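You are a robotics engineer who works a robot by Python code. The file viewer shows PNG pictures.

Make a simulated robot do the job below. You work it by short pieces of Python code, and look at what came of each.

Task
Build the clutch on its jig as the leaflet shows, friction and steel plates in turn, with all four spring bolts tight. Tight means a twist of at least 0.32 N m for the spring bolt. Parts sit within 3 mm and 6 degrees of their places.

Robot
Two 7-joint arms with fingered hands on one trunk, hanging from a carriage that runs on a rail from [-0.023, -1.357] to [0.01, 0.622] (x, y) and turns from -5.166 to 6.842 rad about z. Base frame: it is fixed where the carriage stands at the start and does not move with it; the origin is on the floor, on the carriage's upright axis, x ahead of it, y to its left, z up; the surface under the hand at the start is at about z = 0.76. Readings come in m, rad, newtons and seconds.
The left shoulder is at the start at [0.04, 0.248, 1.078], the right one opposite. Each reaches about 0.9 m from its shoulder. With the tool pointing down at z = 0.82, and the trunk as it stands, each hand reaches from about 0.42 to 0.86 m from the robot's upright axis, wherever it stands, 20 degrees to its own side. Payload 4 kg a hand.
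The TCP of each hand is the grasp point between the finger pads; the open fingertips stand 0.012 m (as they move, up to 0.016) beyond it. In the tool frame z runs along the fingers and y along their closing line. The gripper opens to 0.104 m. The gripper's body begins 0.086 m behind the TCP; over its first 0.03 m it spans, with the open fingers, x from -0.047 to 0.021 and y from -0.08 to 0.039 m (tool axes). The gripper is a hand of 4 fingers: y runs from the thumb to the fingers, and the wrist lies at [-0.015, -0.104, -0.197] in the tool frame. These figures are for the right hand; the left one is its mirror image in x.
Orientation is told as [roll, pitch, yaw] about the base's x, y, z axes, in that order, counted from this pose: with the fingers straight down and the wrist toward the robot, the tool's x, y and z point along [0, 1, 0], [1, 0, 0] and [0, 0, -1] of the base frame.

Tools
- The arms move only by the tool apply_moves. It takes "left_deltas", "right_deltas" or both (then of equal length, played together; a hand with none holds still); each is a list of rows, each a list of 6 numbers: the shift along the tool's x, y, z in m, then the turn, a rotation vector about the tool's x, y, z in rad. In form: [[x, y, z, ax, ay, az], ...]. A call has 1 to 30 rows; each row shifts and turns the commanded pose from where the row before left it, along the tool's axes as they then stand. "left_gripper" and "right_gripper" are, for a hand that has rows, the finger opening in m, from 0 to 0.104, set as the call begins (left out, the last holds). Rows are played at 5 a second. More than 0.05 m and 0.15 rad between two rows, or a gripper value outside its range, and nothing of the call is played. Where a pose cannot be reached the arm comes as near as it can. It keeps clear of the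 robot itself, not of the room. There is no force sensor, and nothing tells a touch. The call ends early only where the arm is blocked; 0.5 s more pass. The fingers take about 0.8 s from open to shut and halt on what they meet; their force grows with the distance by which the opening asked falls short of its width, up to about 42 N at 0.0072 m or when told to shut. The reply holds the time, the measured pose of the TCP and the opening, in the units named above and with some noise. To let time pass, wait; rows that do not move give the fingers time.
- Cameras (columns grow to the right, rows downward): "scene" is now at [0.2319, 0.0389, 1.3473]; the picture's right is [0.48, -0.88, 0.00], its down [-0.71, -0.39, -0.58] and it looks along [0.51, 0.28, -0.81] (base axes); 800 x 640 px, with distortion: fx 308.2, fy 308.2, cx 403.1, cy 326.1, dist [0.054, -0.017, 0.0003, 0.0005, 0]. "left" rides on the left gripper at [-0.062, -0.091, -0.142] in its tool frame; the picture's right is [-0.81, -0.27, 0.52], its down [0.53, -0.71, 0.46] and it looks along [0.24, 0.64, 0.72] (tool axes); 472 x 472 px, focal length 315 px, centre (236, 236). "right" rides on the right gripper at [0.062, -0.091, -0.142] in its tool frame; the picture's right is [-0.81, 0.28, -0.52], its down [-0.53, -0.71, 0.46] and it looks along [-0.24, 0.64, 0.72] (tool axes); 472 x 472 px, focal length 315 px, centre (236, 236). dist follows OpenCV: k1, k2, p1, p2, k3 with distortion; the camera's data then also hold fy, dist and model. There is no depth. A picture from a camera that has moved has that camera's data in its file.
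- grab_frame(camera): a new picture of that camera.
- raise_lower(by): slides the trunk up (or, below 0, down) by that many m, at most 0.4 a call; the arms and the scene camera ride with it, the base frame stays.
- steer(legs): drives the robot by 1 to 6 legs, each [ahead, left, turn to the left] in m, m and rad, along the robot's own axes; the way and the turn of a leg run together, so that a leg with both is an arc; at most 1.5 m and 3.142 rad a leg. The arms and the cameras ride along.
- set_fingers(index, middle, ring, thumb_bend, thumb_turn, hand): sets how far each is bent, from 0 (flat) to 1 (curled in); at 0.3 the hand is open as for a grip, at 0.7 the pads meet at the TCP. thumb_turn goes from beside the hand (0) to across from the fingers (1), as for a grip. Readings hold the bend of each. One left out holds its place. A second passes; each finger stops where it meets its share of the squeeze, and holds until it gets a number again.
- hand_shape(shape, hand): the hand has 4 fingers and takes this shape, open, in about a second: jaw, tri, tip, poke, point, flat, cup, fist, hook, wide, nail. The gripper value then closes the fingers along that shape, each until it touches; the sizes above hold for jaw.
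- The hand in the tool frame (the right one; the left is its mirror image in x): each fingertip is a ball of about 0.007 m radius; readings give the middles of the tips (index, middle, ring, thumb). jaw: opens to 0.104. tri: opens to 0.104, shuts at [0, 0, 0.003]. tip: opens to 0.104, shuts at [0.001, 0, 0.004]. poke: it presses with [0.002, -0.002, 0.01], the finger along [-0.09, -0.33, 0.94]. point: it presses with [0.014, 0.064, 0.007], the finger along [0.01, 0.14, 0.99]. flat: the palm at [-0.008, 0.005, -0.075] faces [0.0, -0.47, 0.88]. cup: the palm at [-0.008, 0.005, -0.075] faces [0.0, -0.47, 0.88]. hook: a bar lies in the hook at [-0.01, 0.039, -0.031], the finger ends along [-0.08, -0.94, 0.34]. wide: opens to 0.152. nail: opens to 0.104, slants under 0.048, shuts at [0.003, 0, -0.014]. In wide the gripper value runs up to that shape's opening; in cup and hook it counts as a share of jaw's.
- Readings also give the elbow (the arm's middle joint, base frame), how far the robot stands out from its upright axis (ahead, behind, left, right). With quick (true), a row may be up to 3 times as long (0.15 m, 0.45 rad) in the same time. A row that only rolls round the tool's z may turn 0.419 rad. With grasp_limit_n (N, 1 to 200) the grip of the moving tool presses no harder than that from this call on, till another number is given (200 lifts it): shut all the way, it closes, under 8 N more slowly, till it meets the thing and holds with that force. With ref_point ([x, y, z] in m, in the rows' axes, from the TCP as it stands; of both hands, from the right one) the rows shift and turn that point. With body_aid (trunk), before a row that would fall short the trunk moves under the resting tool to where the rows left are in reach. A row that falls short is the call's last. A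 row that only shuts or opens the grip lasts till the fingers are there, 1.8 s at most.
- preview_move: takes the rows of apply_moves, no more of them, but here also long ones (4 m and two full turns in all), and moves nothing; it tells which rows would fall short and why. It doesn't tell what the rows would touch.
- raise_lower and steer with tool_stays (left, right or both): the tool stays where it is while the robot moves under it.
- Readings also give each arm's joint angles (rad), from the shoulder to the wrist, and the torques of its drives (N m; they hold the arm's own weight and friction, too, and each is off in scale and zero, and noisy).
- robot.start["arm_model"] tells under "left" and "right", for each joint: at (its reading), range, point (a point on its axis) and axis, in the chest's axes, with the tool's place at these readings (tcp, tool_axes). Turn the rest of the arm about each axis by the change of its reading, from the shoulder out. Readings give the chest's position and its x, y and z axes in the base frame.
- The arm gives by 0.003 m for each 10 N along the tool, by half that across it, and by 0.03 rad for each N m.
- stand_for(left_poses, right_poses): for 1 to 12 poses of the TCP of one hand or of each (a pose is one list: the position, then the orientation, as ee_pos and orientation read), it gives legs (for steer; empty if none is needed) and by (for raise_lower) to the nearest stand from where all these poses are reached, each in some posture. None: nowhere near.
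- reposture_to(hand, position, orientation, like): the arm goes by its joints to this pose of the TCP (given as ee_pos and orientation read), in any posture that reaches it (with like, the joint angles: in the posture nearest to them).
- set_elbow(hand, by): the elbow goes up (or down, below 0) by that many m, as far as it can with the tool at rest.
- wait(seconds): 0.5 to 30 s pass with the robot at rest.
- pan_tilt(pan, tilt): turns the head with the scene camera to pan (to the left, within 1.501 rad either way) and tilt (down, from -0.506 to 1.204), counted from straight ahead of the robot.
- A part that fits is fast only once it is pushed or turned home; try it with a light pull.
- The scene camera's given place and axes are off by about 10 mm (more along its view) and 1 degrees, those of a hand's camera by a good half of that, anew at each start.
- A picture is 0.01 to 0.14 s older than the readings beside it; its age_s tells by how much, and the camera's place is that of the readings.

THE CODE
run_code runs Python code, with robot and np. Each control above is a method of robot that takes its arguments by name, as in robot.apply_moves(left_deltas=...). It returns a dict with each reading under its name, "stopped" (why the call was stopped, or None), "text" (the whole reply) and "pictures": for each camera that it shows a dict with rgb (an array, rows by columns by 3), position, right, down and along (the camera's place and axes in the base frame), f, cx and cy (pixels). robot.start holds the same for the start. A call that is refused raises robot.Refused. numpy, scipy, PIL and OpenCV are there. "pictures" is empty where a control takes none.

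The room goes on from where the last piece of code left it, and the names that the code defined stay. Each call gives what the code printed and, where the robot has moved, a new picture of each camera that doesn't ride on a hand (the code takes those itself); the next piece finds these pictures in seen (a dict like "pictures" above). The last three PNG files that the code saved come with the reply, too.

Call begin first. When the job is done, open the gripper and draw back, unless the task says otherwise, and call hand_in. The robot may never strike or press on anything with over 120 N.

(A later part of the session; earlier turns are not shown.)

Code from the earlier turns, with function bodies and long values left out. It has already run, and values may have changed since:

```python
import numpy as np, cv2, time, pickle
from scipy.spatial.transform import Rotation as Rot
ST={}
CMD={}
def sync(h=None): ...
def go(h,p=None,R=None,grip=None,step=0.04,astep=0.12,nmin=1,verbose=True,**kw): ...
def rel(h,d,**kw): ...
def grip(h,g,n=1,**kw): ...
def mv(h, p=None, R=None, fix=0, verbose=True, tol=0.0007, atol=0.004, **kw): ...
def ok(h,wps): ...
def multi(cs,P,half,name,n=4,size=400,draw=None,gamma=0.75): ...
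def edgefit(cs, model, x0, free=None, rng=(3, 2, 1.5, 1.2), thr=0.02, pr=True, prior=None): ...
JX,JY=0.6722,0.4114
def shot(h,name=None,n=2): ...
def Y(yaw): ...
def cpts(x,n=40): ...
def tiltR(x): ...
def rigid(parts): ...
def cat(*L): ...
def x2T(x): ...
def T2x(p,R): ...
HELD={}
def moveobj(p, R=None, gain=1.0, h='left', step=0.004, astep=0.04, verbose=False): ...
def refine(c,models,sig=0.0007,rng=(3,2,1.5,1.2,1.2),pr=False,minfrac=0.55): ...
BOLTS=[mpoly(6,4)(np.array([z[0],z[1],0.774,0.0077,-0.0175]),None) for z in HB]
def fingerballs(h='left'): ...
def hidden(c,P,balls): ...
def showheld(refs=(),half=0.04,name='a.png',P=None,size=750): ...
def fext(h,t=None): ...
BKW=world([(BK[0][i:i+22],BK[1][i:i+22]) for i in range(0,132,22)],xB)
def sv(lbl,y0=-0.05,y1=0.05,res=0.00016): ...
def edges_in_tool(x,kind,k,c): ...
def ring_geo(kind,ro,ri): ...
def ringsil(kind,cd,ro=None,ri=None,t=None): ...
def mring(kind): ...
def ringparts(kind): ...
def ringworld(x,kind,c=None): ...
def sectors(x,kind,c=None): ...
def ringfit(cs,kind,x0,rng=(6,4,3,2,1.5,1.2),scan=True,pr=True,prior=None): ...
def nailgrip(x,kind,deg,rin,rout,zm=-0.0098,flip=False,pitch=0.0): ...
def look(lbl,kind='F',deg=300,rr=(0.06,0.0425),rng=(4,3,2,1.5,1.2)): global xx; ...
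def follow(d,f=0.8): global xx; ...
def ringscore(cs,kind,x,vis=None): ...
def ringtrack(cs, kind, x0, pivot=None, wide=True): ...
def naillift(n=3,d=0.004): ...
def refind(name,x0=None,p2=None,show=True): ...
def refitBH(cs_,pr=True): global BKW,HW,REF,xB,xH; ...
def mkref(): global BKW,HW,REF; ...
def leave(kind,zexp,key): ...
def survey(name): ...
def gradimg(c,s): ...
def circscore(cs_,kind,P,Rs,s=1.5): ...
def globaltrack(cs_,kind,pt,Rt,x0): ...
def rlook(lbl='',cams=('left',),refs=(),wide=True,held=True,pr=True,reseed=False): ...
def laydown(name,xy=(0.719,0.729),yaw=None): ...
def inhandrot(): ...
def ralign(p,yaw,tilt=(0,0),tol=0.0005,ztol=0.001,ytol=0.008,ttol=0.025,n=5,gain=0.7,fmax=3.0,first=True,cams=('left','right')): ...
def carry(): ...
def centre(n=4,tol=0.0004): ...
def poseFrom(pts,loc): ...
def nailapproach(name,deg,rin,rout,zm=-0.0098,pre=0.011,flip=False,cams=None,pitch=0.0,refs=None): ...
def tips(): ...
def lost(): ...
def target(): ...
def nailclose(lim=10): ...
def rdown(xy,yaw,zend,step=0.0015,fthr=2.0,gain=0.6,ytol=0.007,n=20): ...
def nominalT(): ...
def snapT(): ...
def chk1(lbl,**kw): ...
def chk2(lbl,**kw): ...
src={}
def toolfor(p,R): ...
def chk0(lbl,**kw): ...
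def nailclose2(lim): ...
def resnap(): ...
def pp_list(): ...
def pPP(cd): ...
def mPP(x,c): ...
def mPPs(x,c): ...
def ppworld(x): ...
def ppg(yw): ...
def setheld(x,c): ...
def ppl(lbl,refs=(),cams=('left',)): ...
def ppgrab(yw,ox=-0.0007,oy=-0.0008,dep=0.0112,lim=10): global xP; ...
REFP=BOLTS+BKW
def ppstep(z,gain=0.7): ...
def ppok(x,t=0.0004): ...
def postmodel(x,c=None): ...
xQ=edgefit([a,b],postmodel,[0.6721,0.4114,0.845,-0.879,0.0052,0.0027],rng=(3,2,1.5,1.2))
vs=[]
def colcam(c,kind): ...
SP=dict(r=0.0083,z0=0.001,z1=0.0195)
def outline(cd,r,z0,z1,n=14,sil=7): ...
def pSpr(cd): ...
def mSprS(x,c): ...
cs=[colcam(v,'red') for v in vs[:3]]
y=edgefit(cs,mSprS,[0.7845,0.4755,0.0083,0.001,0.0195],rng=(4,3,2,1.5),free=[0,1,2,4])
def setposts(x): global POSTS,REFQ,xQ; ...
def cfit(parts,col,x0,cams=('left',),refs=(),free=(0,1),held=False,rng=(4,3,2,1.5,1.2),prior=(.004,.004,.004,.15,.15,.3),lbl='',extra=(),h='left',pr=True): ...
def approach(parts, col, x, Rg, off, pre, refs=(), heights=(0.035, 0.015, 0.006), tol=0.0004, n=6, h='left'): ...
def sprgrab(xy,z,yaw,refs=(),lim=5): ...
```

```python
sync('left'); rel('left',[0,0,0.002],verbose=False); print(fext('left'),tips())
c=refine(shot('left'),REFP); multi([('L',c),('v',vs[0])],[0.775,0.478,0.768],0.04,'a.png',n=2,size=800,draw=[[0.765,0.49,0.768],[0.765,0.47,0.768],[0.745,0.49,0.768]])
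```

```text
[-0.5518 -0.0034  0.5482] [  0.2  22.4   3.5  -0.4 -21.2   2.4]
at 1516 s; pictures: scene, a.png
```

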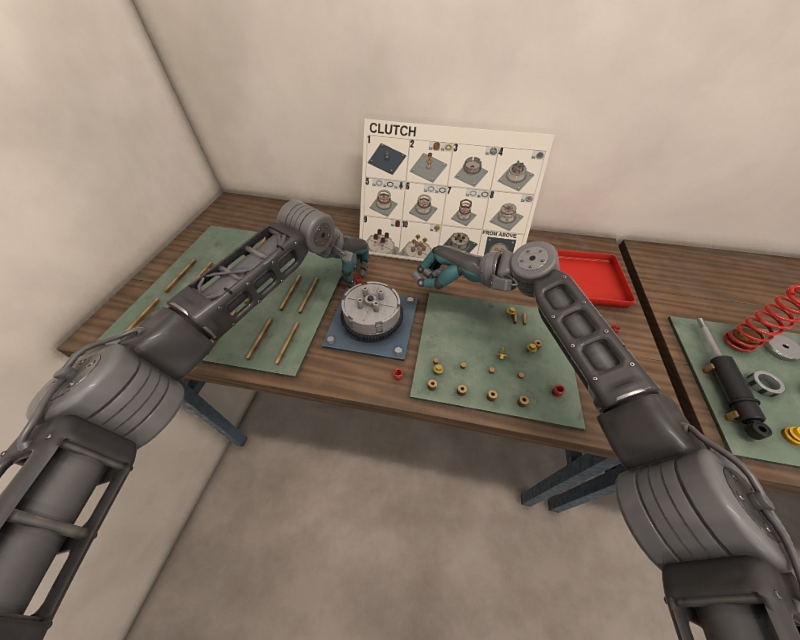

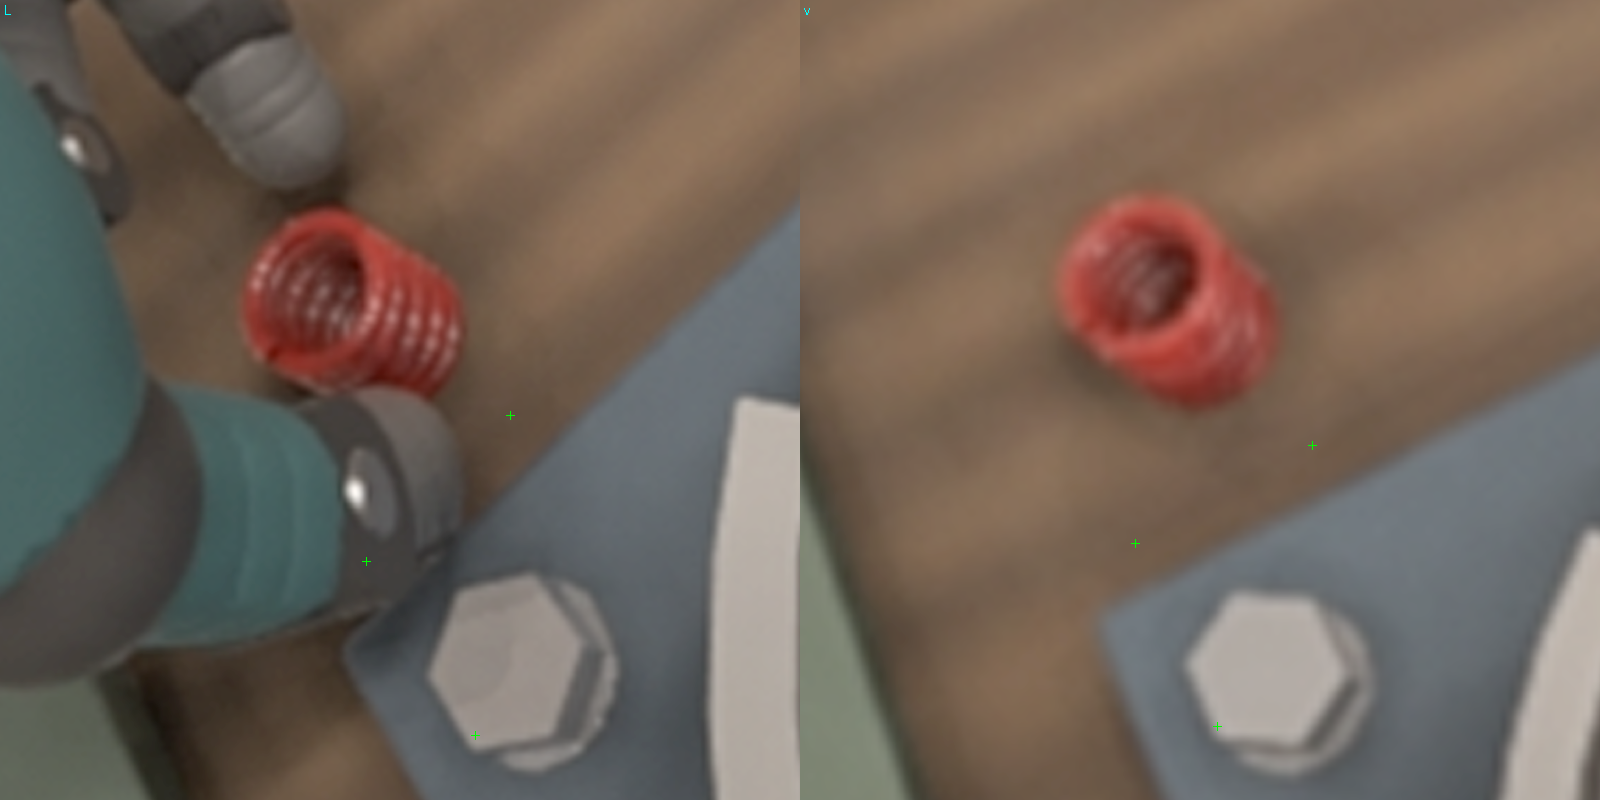

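```python
def sprgrab(xy,z,yaw,refs=(),lim=5,pre=0.026):
    Rg=Y(yaw); x=approach(pSpr,'red',[*xy,z,0,0,0],Rg,[-0.0004,-0.0008,0.0175],pre,refs=refs)
    grip('left',0.018,n=2,verbose=False,grasp_limit_n=4); cfit(pSpr,'red',x,refs=refs,lbl='18'); print(tips())
    grip('left',0.0,n=3,verbose=False,grasp_limit_n=lim); cfit(pSpr,'red',x,refs=refs,lbl='shut'); print(tips()); sync('left')
    rel('left',[0,0,0.012],step=0.004,verbose=False); return cfit(pSpr,'red',None,held=True,free=(0,1,3,4),lbl='lift')
rel('left',[0,0,0.02],verbose=False,step=0.01)
print(ok('left',[([0.785,0.476,0.81],Y(-0.75)),([0.785,0.476,0.777],Y(-0.75))]))
sprgrab((0.7851,0.4762),0.760,-0.75,refs=REFP)
showheld(half=0.03,size=800)
```

```text
True
hi x [0.7849 0.4763 0.76   0.     0.     0.    ] inhand [-0.7 -0.8 51.8] [-0.002  0.003 -1.   ] gap 0.0255 F [-0.6 -0.   0.7] t 1518.5
h0.015 x [0.7853 0.4761 0.76   0.     0.     0.    ] inhand [-1.5  0.4 32.3] [-0.002  0.002 -1.   ] gap 0.0255 F [-0.4 -0.2 -0.4] t 1519.3
h0.006 x [0.7854 0.476  0.76   0.     0.     0.    ] inhand [-0.4 -1.6 25.1] [-0.001  0.003 -1.   ] gap 0.0255 F [-0.5  0.   0.5] t 1520.0
h0 x [0.7857 0.4757 0.76   0.     0.     0.    ] inhand [-0.1  0.3 17.6] [-0.001  0.003 -1.   ] gap 0.0255 F [ 0.4 -0.5 -0.9] t 1520.7
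h0 x [0.7854 0.4758 0.76   0.     0.     0.    ] inhand [-1.2 -1.1 18.2] [-0.002  0.002 -1.   ] gap 0.0255 F [-0.3 -0.1  0.1] t 1521.3
h0 x [0.7855 0.4757 0.76   0.     0.     0.    ] inhand [-0.5 -0.1 17. ] [-0.002  0.001 -1.   ] gap 0.0255 F [-0.4  0.  -0. ] t 1521.6
h0 x [0.7854 0.4758 0.76   0.     0.     0.    ] inhand [-0.1 -1.9 17. ] [-0.001  0.002 -1.   ] gap 0.0255 F [-0.2 -0.2  0.2] t 1522.3
h0 x [0.7855 0.4758 0.76   0.     0.     0.    ] inhand [-0.1 -1.5 17.8] [-0.001  0.003 -1.   ] gap 0.0255 F [ 0.5 -0.4 -0.8] t 1522.7
h0 x [0.7855 0.4757 0.76   0.     0.     0.    ] inhand [-1.  -0.6 17.9] [-0.002  0.003 -1.   ] gap 0.0255 F [0.2 0.2 0.2] t 1523.1
18 x [0.7856 0.475  0.76   0.     0.     0.    ] inhand [-1.3 -0.1 17.7] [-0.002  0.003 -1.   ] gap 0.0186 F [ 0.1 -0.1 -0.2] t 1524.6
[ -0.9  13.9   3.    0.1 -15.7   2.2]
shut x [0.7856 0.4748 0.76   0.     0.     0.    ] inhand [-1.6  0.1 17.8] [-0.002  0.003 -1.   ] gap 0.0161 F [ 0.2 -0.2  0.2] t 1525.4
[ -0.9  13.3   2.8  -0.2 -14.5   3.4]
lift x [ 0.7843  0.4751  0.7723 -0.0015 -0.0683 -0.0002] inhand [-1.4  0.2 17.8] [-0.045 -0.048 -0.998] gap 0.0155 F [ 0.4 -0.2 -0.3] t 1526.3
at 1526 s; pictures: scene, a.png
```

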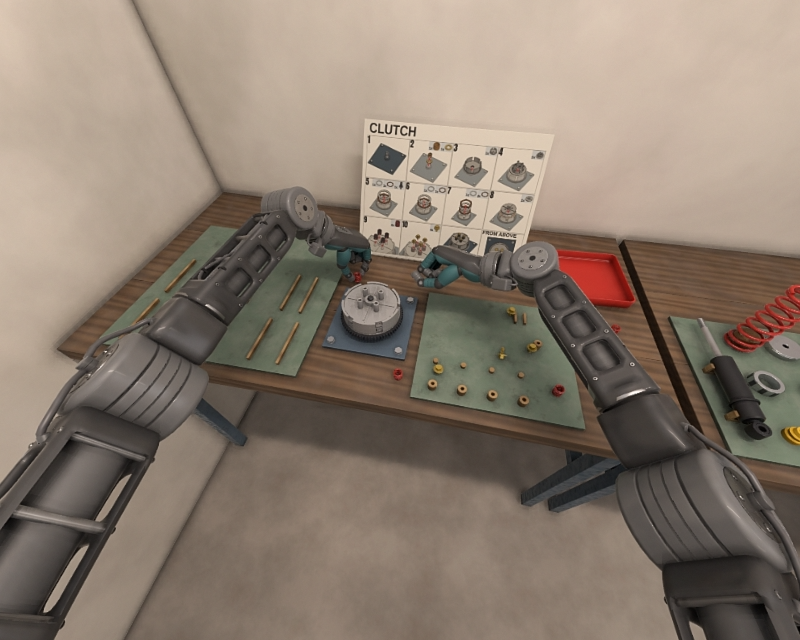

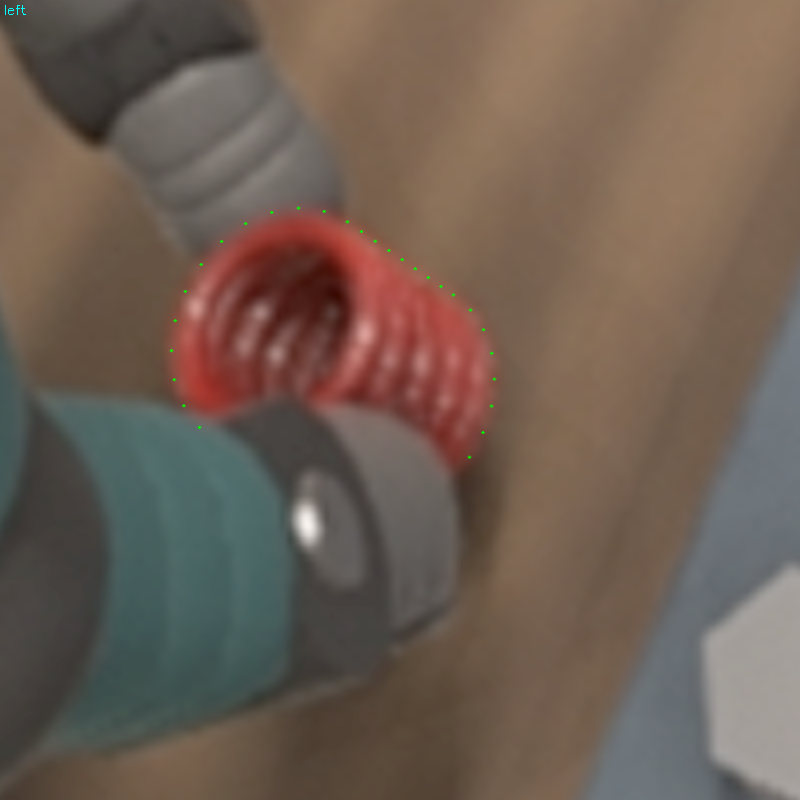

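```python
def sfit(lbl): return cfit(pSpr,'red',None,held=True,cams=('left','right'),refs=REFQ,free=(0,1,2,3,4),lbl=lbl,rng=(3,2,1.5,1.2))
rel('left',[0,0,0.09],step=0.025,verbose=False); cfit(pSpr,'red',None,held=True,free=(0,1,3,4),lbl='up')
moveobj([*POSTS[1][:2],0.857],None,step=0.02); x=sfit('over'); x=sfit('again')
showheld(REFQ,half=0.03,size=900)
```

```text
up x [ 0.7854  0.472   0.8613 -0.019  -0.1287 -0.0008] inhand [-1.1  0.7 17.8] [-0.075 -0.104 -0.992] gap 0.0154 F [ 0.1 -0.2  0. ] t 1527.6
over x [ 0.6928  0.432   0.8564  0.0394 -0.0532  0.0008] inhand [-0.3  0.5 19. ] [-0.065 -0.011 -0.998] gap 0.0154 F [ 0.9 -0.2 -0.7] t 1529.3
again x [ 0.6927  0.4321  0.8566  0.0456 -0.04    0.0008] inhand [-0.3  0.3 18.9] [-0.061  0.003 -0.998] gap 0.0154 F [ 0.9 -0.2 -0.7] t 1529.3
at 1529 s; pictures: scene, a.png
```

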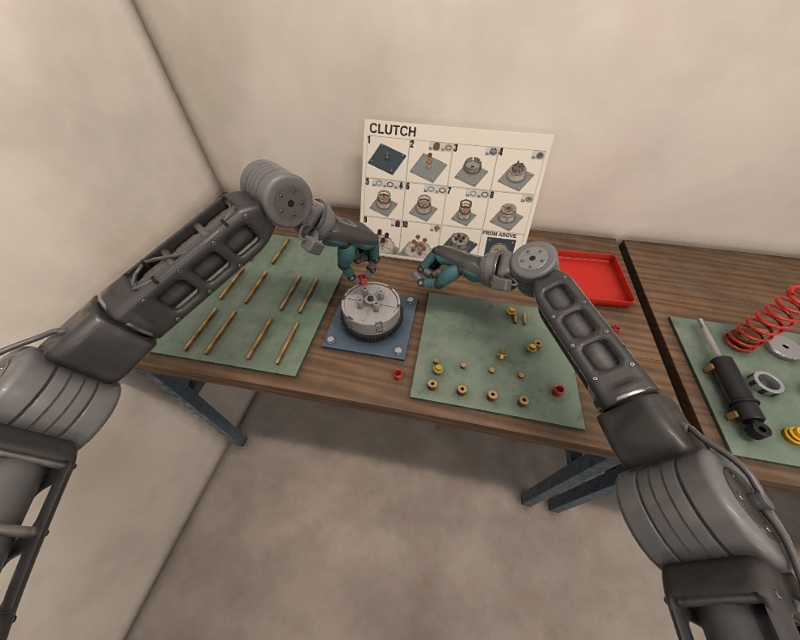

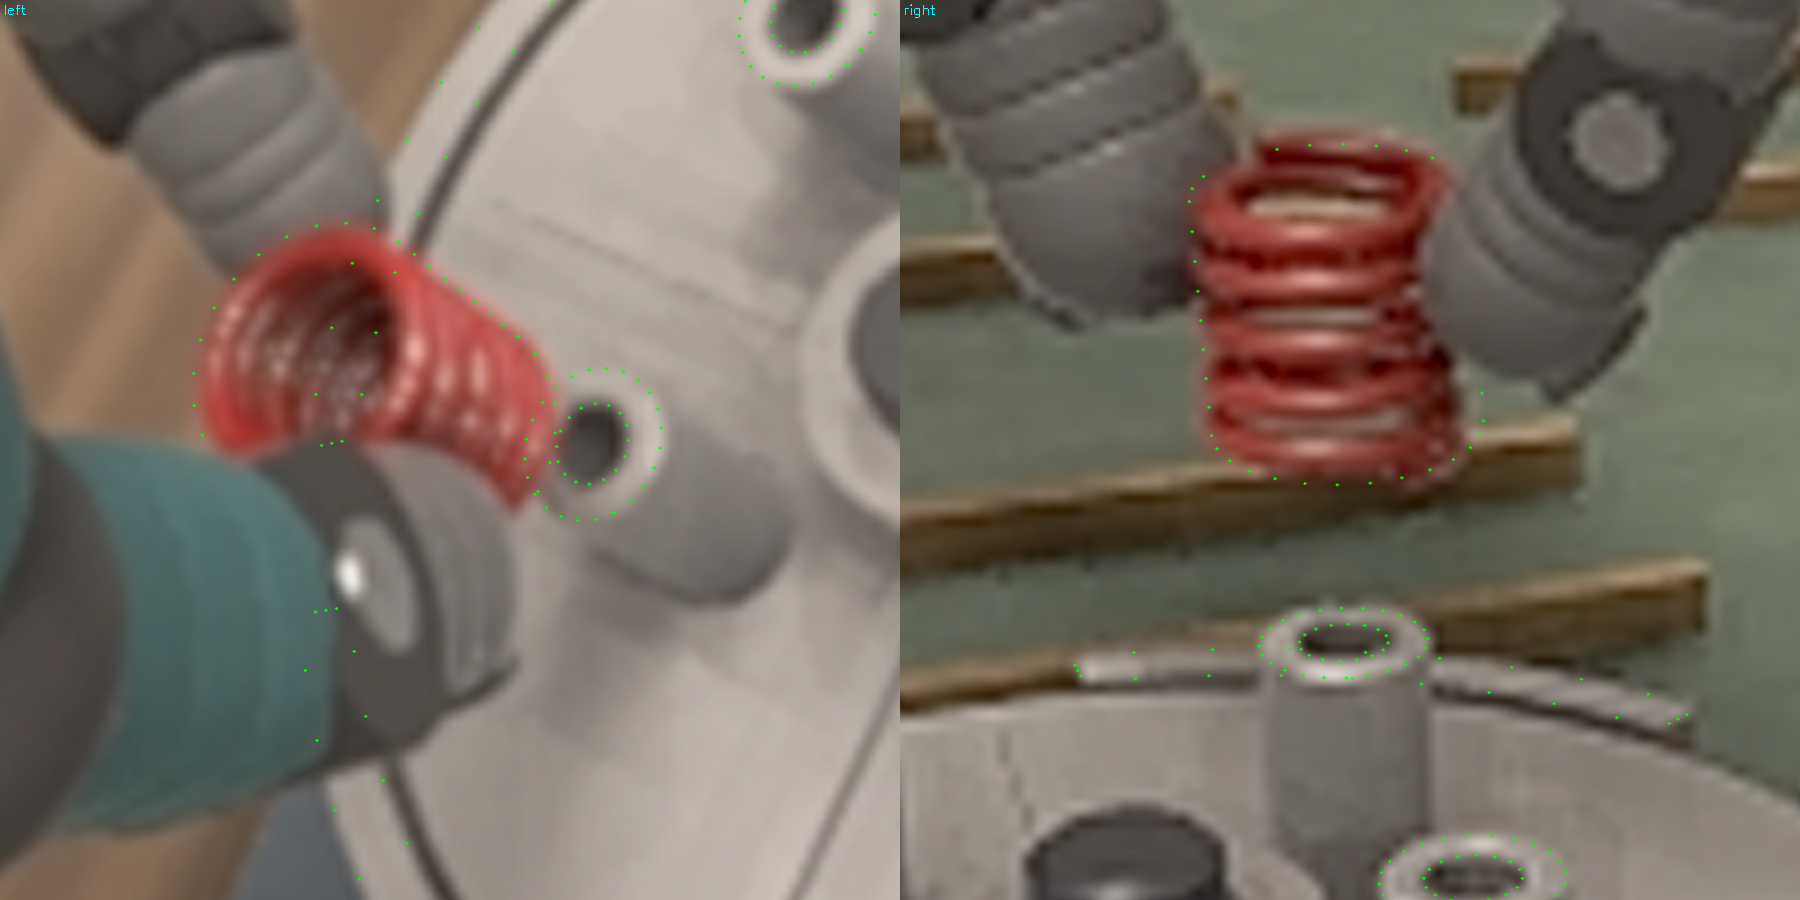

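```python
SP.update(r=0.0086,z0=0.0014,z1=0.0190)
def place(fit,xy,ztop,zend,tol=0.0005,ttol=0.04,step=0.002,fmax=2.0,n=30,hover=0.003):
    xy=np.array(xy[:2]); x=HELD['x']; F0=None
    for i in range(n):
        e=xy-x[:2]; tl=np.hypot(x[3],x[4]); y=x.copy(); above=x[2]>ztop+0.0005
        good=np.linalg.norm(e)<(tol if x[2]>ztop-0.002 else 2*tol) and (tl<ttol or not above)
        if x[2]>ztop+hover+0.002: z=ztop+hover
        elif good: z=max(zend,x[2]-step)
        else: z=x[2]
        if tl>0.7*ttol and above: y[3:5]=0
        moveobj([*(x[:2]+e*(0.6 if np.linalg.norm(e)<0.0015 else 0.9)),z],tiltR(y)); x=fit('pl'); F=fext('left')
        if F[2]>fmax or np.linalg.norm(F[:2])>1.3*fmax: return 'force'
        if x[2]<zend+0.0008: return 'down'
    return 'n'
print(place(sfit,POSTS[1],0.845,0.831))
showheld(REFQ,half=0.03,size=900)
```

```text
pl x [ 0.6902  0.4268  0.8471 -0.0145 -0.0763 -0.0002] inhand [-0.3  0.6 18.8] [-0.103 -0.062 -0.993] gap 0.0154 F [-0.   0.3 -0.4] t 1530.1
pl x [ 0.6901  0.4255  0.8476 -0.0126 -0.0209  0.0003] inhand [-0.2  1.1 18.8] [-0.107 -0.089 -0.99 ] gap 0.0154 F [ 0.1 -0.3  0.2] t 1530.8
pl x [ 0.6898  0.4283  0.8477 -0.0083  0.0293  0.0001] inhand [-0.4  0.5 18.5] [-0.076 -0.05  -0.996] gap 0.0154 F [ 0.1  0.  -0. ] t 1531.3
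pl x [ 0.6895  0.4264  0.8473 -0.0063 -0.0039  0.0004] inhand [-0.5  0.4 18.5] [-0.079 -0.056 -0.995] gap 0.0154 F [ 0.3 -0.3 -0.4] t 1531.9
pl x [ 0.6909  0.4279  0.847   0.0009 -0.0151  0.0007] inhand [-0.4  0.5 18.8] [-0.091 -0.059 -0.994] gap 0.0154 F [ 0.5 -0.1 -0.6] t 1532.4
pl x [ 0.6905  0.4261  0.8475 -0.0288 -0.0389 -0.0001] inhand [-0.4  1.1 18.6] [-0.086 -0.096 -0.992] gap 0.0156 F [-0.3 -0.1 -0. ] t 1532.9
pl x [ 0.6887  0.4275  0.8472  0.0139  0.0164 -0.0006] inhand [-0.4  0.6 19. ] [-0.083 -0.075 -0.994] gap 0.0141 F [ 0.  -0.3 -0.2] t 1533.8
pl x [ 0.6908  0.427   0.8471  0.0179  0.0338 -0.0003] inhand [-0.5  0.5 19. ] [-0.075 -0.059 -0.995] gap 0.0142 F [ 0.1 -0.2 -0.3] t 1534.3
pl x [ 0.6909  0.4261  0.8481  0.0011 -0.0189 -0.0002] inhand [-0.1  0.3 18.9] [-0.09  -0.071 -0.993] gap 0.0126 F [ 0.2 -0.1  0.2] t 1535.1
pl x [ 0.6909  0.4269  0.8481 -0.0069 -0.0384 -0.0003] inhand [ 0.   0.6 18.8] [-0.097 -0.092 -0.991] gap 0.0126 F [ 0.3 -0.1  0.2] t 1535.5
pl x [ 0.6901  0.4268  0.849  -0.0001 -0.0164 -0.001 ] inhand [-0.1  0.5 18.5] [-0.101 -0.102 -0.99 ] gap 0.0126 F [-0.2 -0.2 -0.2] t 1536.3
pl x [ 0.6914  0.4261  0.8455  0.0083  0.0126 -0.0003] inhand [-0.   0.5 19.1] [-0.088 -0.075 -0.993] gap 0.0126 F [-0.5  0.2  0.3] t 1536.7
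pl x [ 0.6907  0.4275  0.8451  0.0317 -0.0654 -0.0002] inhand [ 1.   0.9 18.5] [-0.157 -0.115 -0.981] gap 0.0126 F [0.1 0.1 0.3] t 1537.3
pl x [ 0.6907  0.4275  0.8449  0.0309 -0.0622 -0.0002] inhand [ 1.   0.9 18.7] [-0.154 -0.113 -0.982] gap 0.0126 F [ 0.4 -0.2  0.1] t 1537.6
pl x [ 0.6907  0.4277  0.8447  0.0431 -0.0503 -0.0002] inhand [ 1.   0.7 18.9] [-0.155 -0.096 -0.983] gap 0.0126 F [ 0.2 -0.1  0.5] t 1537.9
pl x [ 0.6907  0.4277  0.8449  0.0405 -0.0587 -0.0002] inhand [ 1.   0.7 18.8] [-0.159 -0.104 -0.982] gap 0.0126 F [-0.   0.1  0.3] t 1538.2
pl x [ 0.6898  0.4275  0.8457  0.0393 -0.0536 -0.    ] inhand [ 1.1  0.8 18.9] [-0.155 -0.102 -0.983] gap 0.0126 F [ 0.5 -0.3 -0.2] t 1538.6
pl x [ 0.6903  0.4273  0.8455  0.0172 -0.0165 -0.0006] inhand [ 1.4  0.8 18.9] [-0.178 -0.102 -0.979] gap 0.0126 F [-0.4  0.3  0.8] t 1539.4
pl x [ 0.6908  0.4277  0.8446  0.012  -0.0059 -0.0004] inhand [ 1.5  0.9 18.8] [-0.167 -0.098 -0.981] gap 0.0126 F [ 0.2 -0.2  0.4] t 1539.9
pl x [ 0.6904  0.4277  0.844   0.0195 -0.0233 -0.0003] inhand [ 1.8  0.9 18.6] [-0.185 -0.105 -0.977] gap 0.0126 F [ 0.5 -0.2  0.7] t 1540.4
pl x [ 0.6908  0.4274  0.8437  0.0613 -0.0905  0.0007] inhand [ 2.9  1.1 18.3] [-0.259 -0.125 -0.958] gap 0.0125 F [0.7 0.1 0.1] t 1541.1
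pl x [ 0.6908  0.4276  0.8437  0.0348 -0.0604 -0.0004] inhand [ 2.3  1.3 18.8] [-0.219 -0.12  -0.968] gap 0.0125 F [ 1.  -0.4 -0.4] t 1541.7
pl x [ 0.6908  0.4276  0.8437  0.0554 -0.0786 -0.0003] inhand [ 2.7  1.1 18.5] [-0.246 -0.12  -0.962] gap 0.0125 F [ 1.4 -0.3 -0.4] t 1542.4
pl x [ 0.6907  0.4275  0.8437  0.0748 -0.0806 -0.0005] inhand [ 3.2  1.3 18.6] [-0.262 -0.108 -0.959] gap 0.0125 F [ 0.7 -0.4 -0.4] t 1542.8
pl x [ 0.6907  0.4275  0.8438  0.0715 -0.0751 -0.0003] inhand [ 3.2  1.3 18.5] [-0.256 -0.106 -0.961] gap 0.0125 F [ 0.9 -0.2  0.1] t 1543.1
pl x [ 0.6908  0.4276  0.8437  0.0889 -0.1137 -0.0002] inhand [ 3.8  1.5 18.5] [-0.293 -0.122 -0.948] gap 0.0125 F [ 0.9 -0.2 -0. ] t 1543.6
pl x [ 0.6906  0.4277  0.8437  0.0924 -0.1165 -0.0003] inhand [ 3.8  1.4 18.5] [-0.298 -0.121 -0.947] gap 0.0125 F [ 1.4 -0.4 -0.3] t 1543.9
pl x [ 0.6906  0.4277  0.8433  0.1165 -0.1404 -0.0011] inhand [ 4.4  1.5 18.1] [-0.329 -0.122 -0.936] gap 0.0125 F [ 1.  -0.5  0.4] t 1544.3
pl x [ 0.6907  0.4277  0.8432  0.1192 -0.1301 -0.0005] inhand [ 4.3  1.4 18.3] [-0.325 -0.113 -0.939] gap 0.0125 F [ 1.2 -0.6  0.1] t 1544.7
pl x [ 0.6907  0.4272  0.8441  0.1294 -0.1997 -0.0008] inhand [ 5.   1.4 17.4] [-0.375 -0.155 -0.914] gap 0.0125 F [ 1.1 -0.2 -0.8] t 1545.3
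n
at 1545 s; pictures: scene, a.png
```

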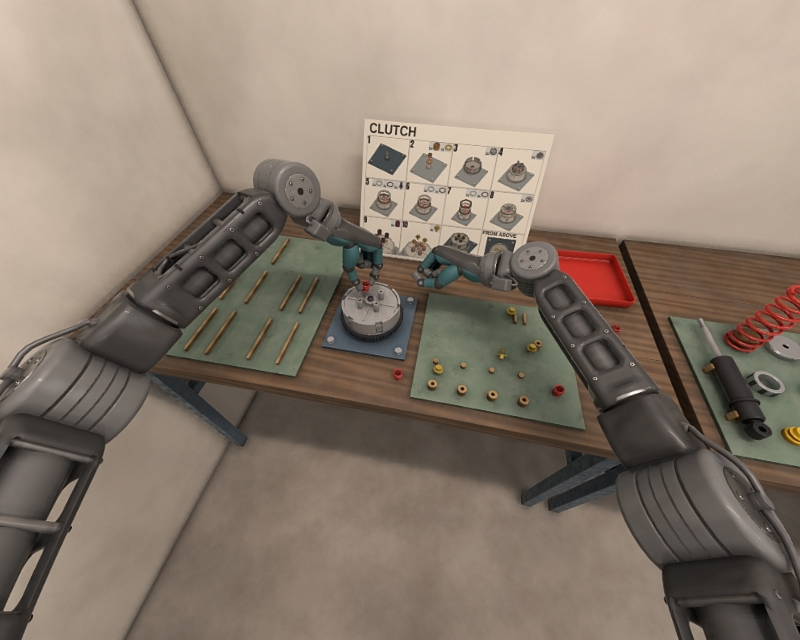

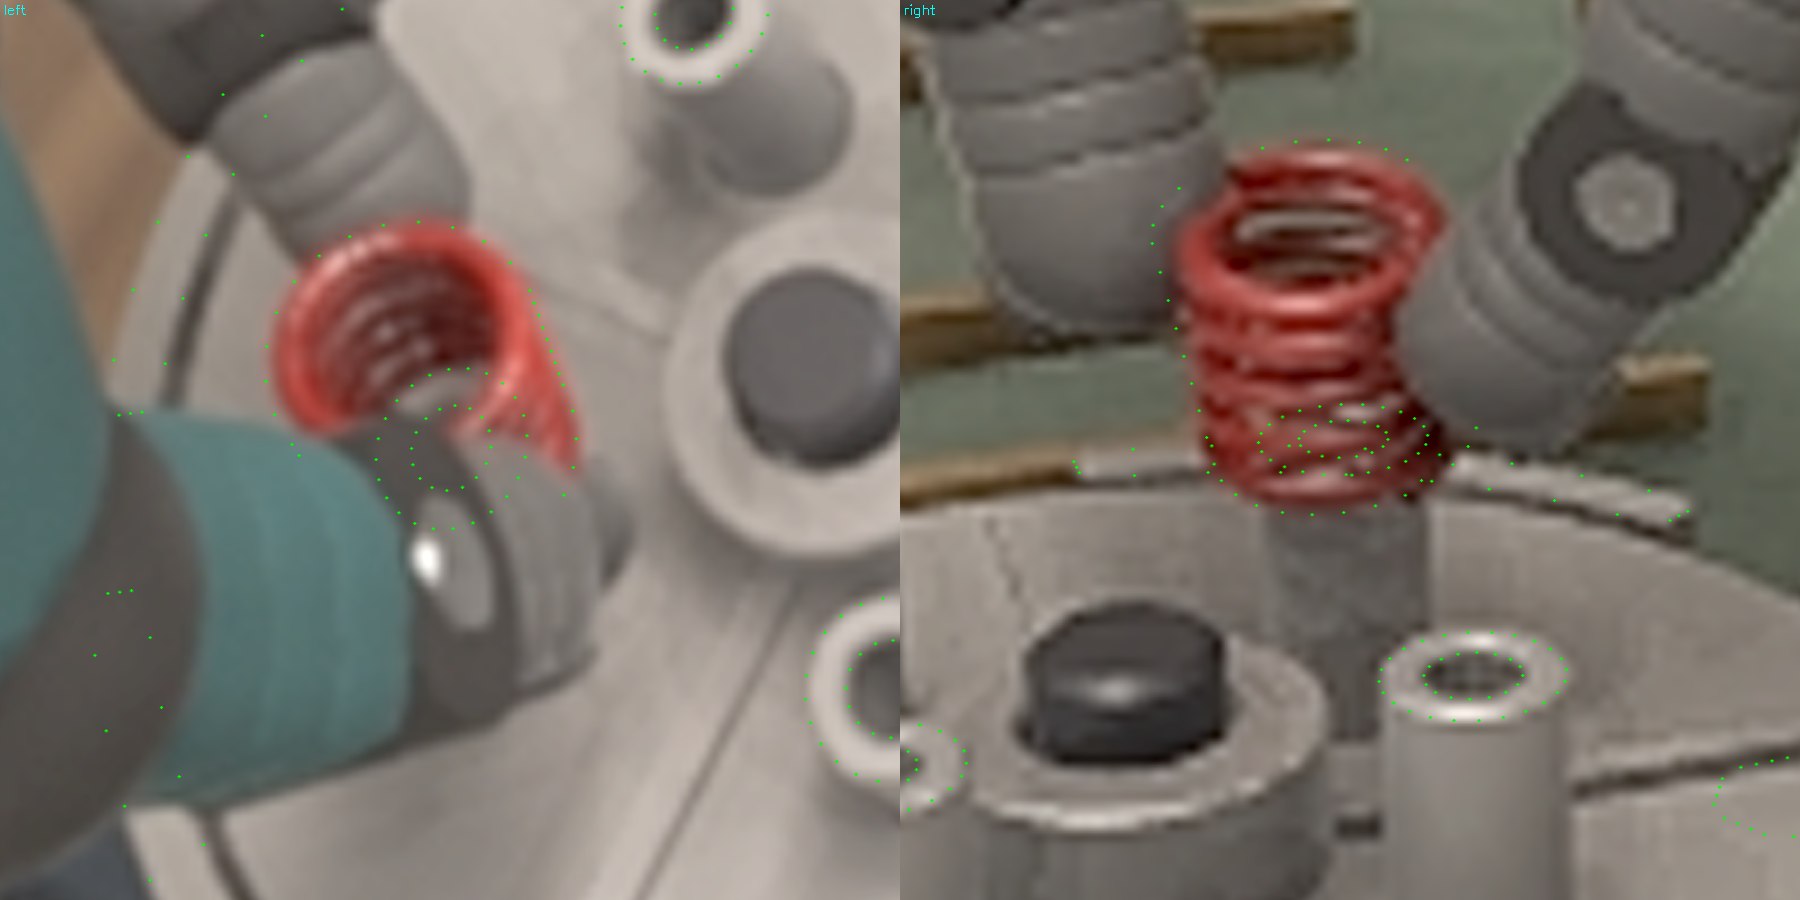

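```python
def slide(fit,xy,zend,hp,step=0.002,n=14,fmax=2.5):
    # the foot is on the post: steer the pinched part of the thing over the axis
    xy=np.array(xy[:2]); x=HELD['x']
    for i in range(n):
        p,R=x2T(x); e=xy-(p+R[:,2]*hp)[:2]; pt,Rt=HELD['cs'][0]['tool']
        dz=0 if np.linalg.norm(e)>0.0012 else min(step,x[2]-zend)
        CMD['left']=(pt.copy(),Rt.copy()); rel('left',[*(e*0.6),-dz],verbose=False,step=0.003); x=fit('sl'); F=fext('left')
        if F[2]>fmax or np.linalg.norm(F[:2])>1.3*fmax: return 'force'
        if x[2]<zend+0.0008: return 'down'
    return 'n'
print(slide(sfit,POSTS[1][:2]+[0.0004,0.0004],0.833,0.014))
showheld(REFQ,half=0.03,size=900)
```

```text
sl x [ 0.6914  0.4268  0.8429  0.0589 -0.0975 -0.001 ] inhand [ 3.   1.6 18.8] [-0.261 -0.132 -0.956] gap 0.0125 F [ 0.4 -0.2 -0.8] t 1545.8
sl x [ 0.6908  0.4276  0.8435  0.038  -0.0557 -0.0013] inhand [ 2.5  1.2 18.6] [-0.219 -0.116 -0.969] gap 0.0125 F [ 0.9 -0.6 -0.3] t 1546.4
sl x [ 0.6907  0.4278  0.841   0.0321 -0.0325 -0.0007] inhand [ 2.3  1.2 18.9] [-0.2   -0.103 -0.974] gap 0.0125 F [-0.1 -0.   0.5] t 1546.9
sl x [ 0.6907  0.4277  0.8392  0.0349 -0.027  -0.0009] inhand [ 2.3  1.1 18.7] [-0.198 -0.098 -0.975] gap 0.0125 F [ 0.1 -0.2  0.1] t 1547.4
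sl x [ 0.6916  0.4277  0.8367  0.0334 -0.0387 -0.0012] inhand [ 2.3  1.1 18.9] [-0.205 -0.107 -0.973] gap 0.0125 F [-0.1  0.3  0.1] t 1548.1
sl x [ 0.6907  0.4278  0.8357  0.0531 -0.035  -0.    ] inhand [ 2.5  0.9 18.4] [-0.217 -0.091 -0.972] gap 0.0125 F [ 0.  -0.1  0.1] t 1548.6
sl x [ 0.6908  0.428   0.8347  0.0258 -0.0169 -0.0016] inhand [ 1.8  0.7 18.3] [-0.186 -0.096 -0.978] gap 0.0125 F [-0.4 -0.1  0.4] t 1549.3
sl x [ 0.691   0.428   0.8326  0.0284  0.005  -0.0016] inhand [ 1.6  0.4 18.6] [-0.173 -0.078 -0.982] gap 0.0127 F [-0.8  0.2  0.1] t 1549.8
down
at 1550 s; pictures: scene, a.png
```

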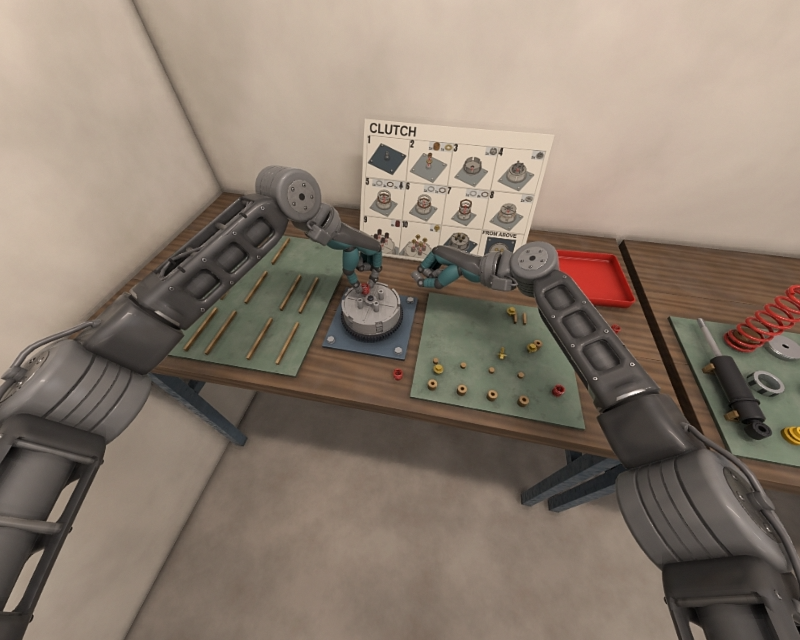

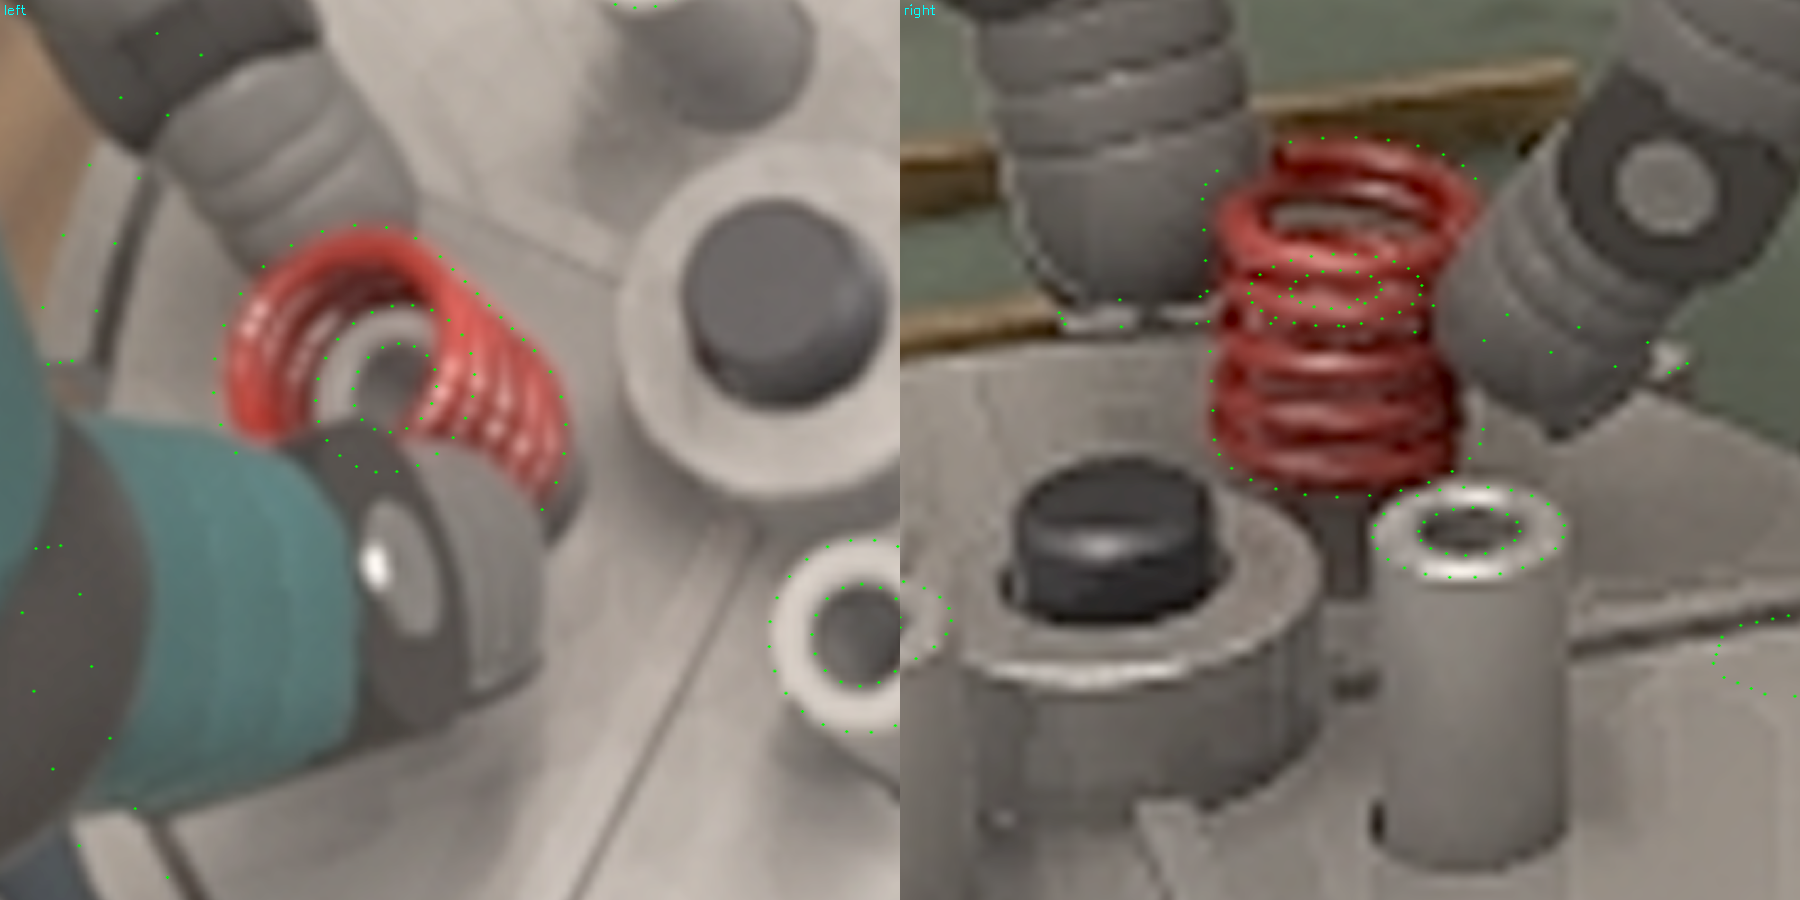

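```python
def sprrelease():
    grip('left',0.023,n=2,verbose=False,grasp_limit_n=4); sync('left'); rel('left',[0,0,0.008],step=0.004,verbose=False); rel('left',[0,0,0.035],step=0.015,verbose=False)
    a,b=[refine(shot(k),REFP) for k in('left','right')]
    x=edgefit([a,b],postmodel,xQ,rng=(2,1.5,1.2),free=[3]); setposts(x)
    multi([('L',a),('R',b)],[JX,JY,0.835],0.05,'b.png',n=2,size=800,draw=[postmodel(xQ)[0]])
print(slide(sfit,POSTS[1][:2]+[0.0006,0.0006],0.829,0.014,n=4)); sprrelease()
mv('left',[0.56,0.37,0.89],Y(0.0),verbose=False)
sprgrab((0.5445,0.330),0.760,0.0,refs=())
showheld(half=0.03,size=800)
```

```text
sl x [ 0.691   0.4279  0.8301  0.0114 -0.0489 -0.    ] inhand [ 1.7  0.8 18.4] [-0.195 -0.129 -0.972] gap 0.0127 F [-0.4  0.3  0.9] t 1550.5
sl x [ 0.691   0.4278  0.8302 -0.0047 -0.0594 -0.0016] inhand [ 1.2  0.5 17.8] [-0.191 -0.147 -0.971] gap 0.0127 F [-0.7 -0.  -0.2] t 1550.9
sl x [ 0.6911  0.4277  0.8289  0.0094 -0.0252 -0.0014] inhand [ 1.   0.5 18.6] [-0.178 -0.113 -0.978] gap 0.0127 F [-2.1  0.3  1.7] t 1551.2
down
fit [ 0.6721  0.4114  0.845  -0.8559  0.0054  0.0029] n 314 med 0.21
hi x [0.5457 0.3318 0.76   0.     0.     0.    ] inhand [ 1.8  0.1 51.2] [ 0.006 -0.005 -1.   ] gap 0.0239 F [-0.3 -0.1 -0.3] t 1557.4
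h0.015 x [0.5449 0.3313 0.76   0.     0.     0.    ] inhand [-0.9 -0.3 32.6] [ 0.005 -0.005 -1.   ] gap 0.0239 F [ 0.3 -0.1  0. ] t 1558.3
h0.006 x [0.545  0.3308 0.76   0.     0.     0.    ] inhand [-0.2 -1.6 23.7] [ 0.006 -0.005 -1.   ] gap 0.0239 F [-0.6  0.1  0.8] t 1559.2
h0 x [0.5459 0.3312 0.76   0.     0.     0.    ] inhand [-0.3 -0.3 19.2] [ 0.006 -0.005 -1.   ] gap 0.0239 F [-0.9  0.2  1.1] t 1559.7
h0 x [0.5464 0.3314 0.76   0.     0.     0.    ] inhand [-0.5 -0.6 17.7] [ 0.007 -0.004 -1.   ] gap 0.0239 F [-0.5  0.2  0.6] t 1560.0
18 x [0.5479 0.3312 0.76   0.     0.     0.    ] inhand [-0.8  0.9 17.9] [ 0.007 -0.003 -1.   ] gap 0.0161 F [ 0.4 -0.5  0.4] t 1561.5
[  0.   14.4   4.   -0.2 -14.3   2.9]
shut x [0.5476 0.3311 0.76   0.     0.     0.    ] inhand [-0.9  0.8 17.7] [ 0.007 -0.004 -1.   ] gap 0.0161 F [ 0.1 -0.2  0.2] t 1562.4
[ -1.2  13.7   3.   -0.4 -14.    2.4]
lift x [ 0.5471  0.3317  0.7715  0.0744 -0.0505 -0.0015] inhand [-0.4  1.2 17.7] [-0.069 -0.055 -0.996] gap 0.0161 F [ 1.4 -0.6 -1.6] t 1563.4
at 1563 s; pictures: scene, b.png, a.png
```

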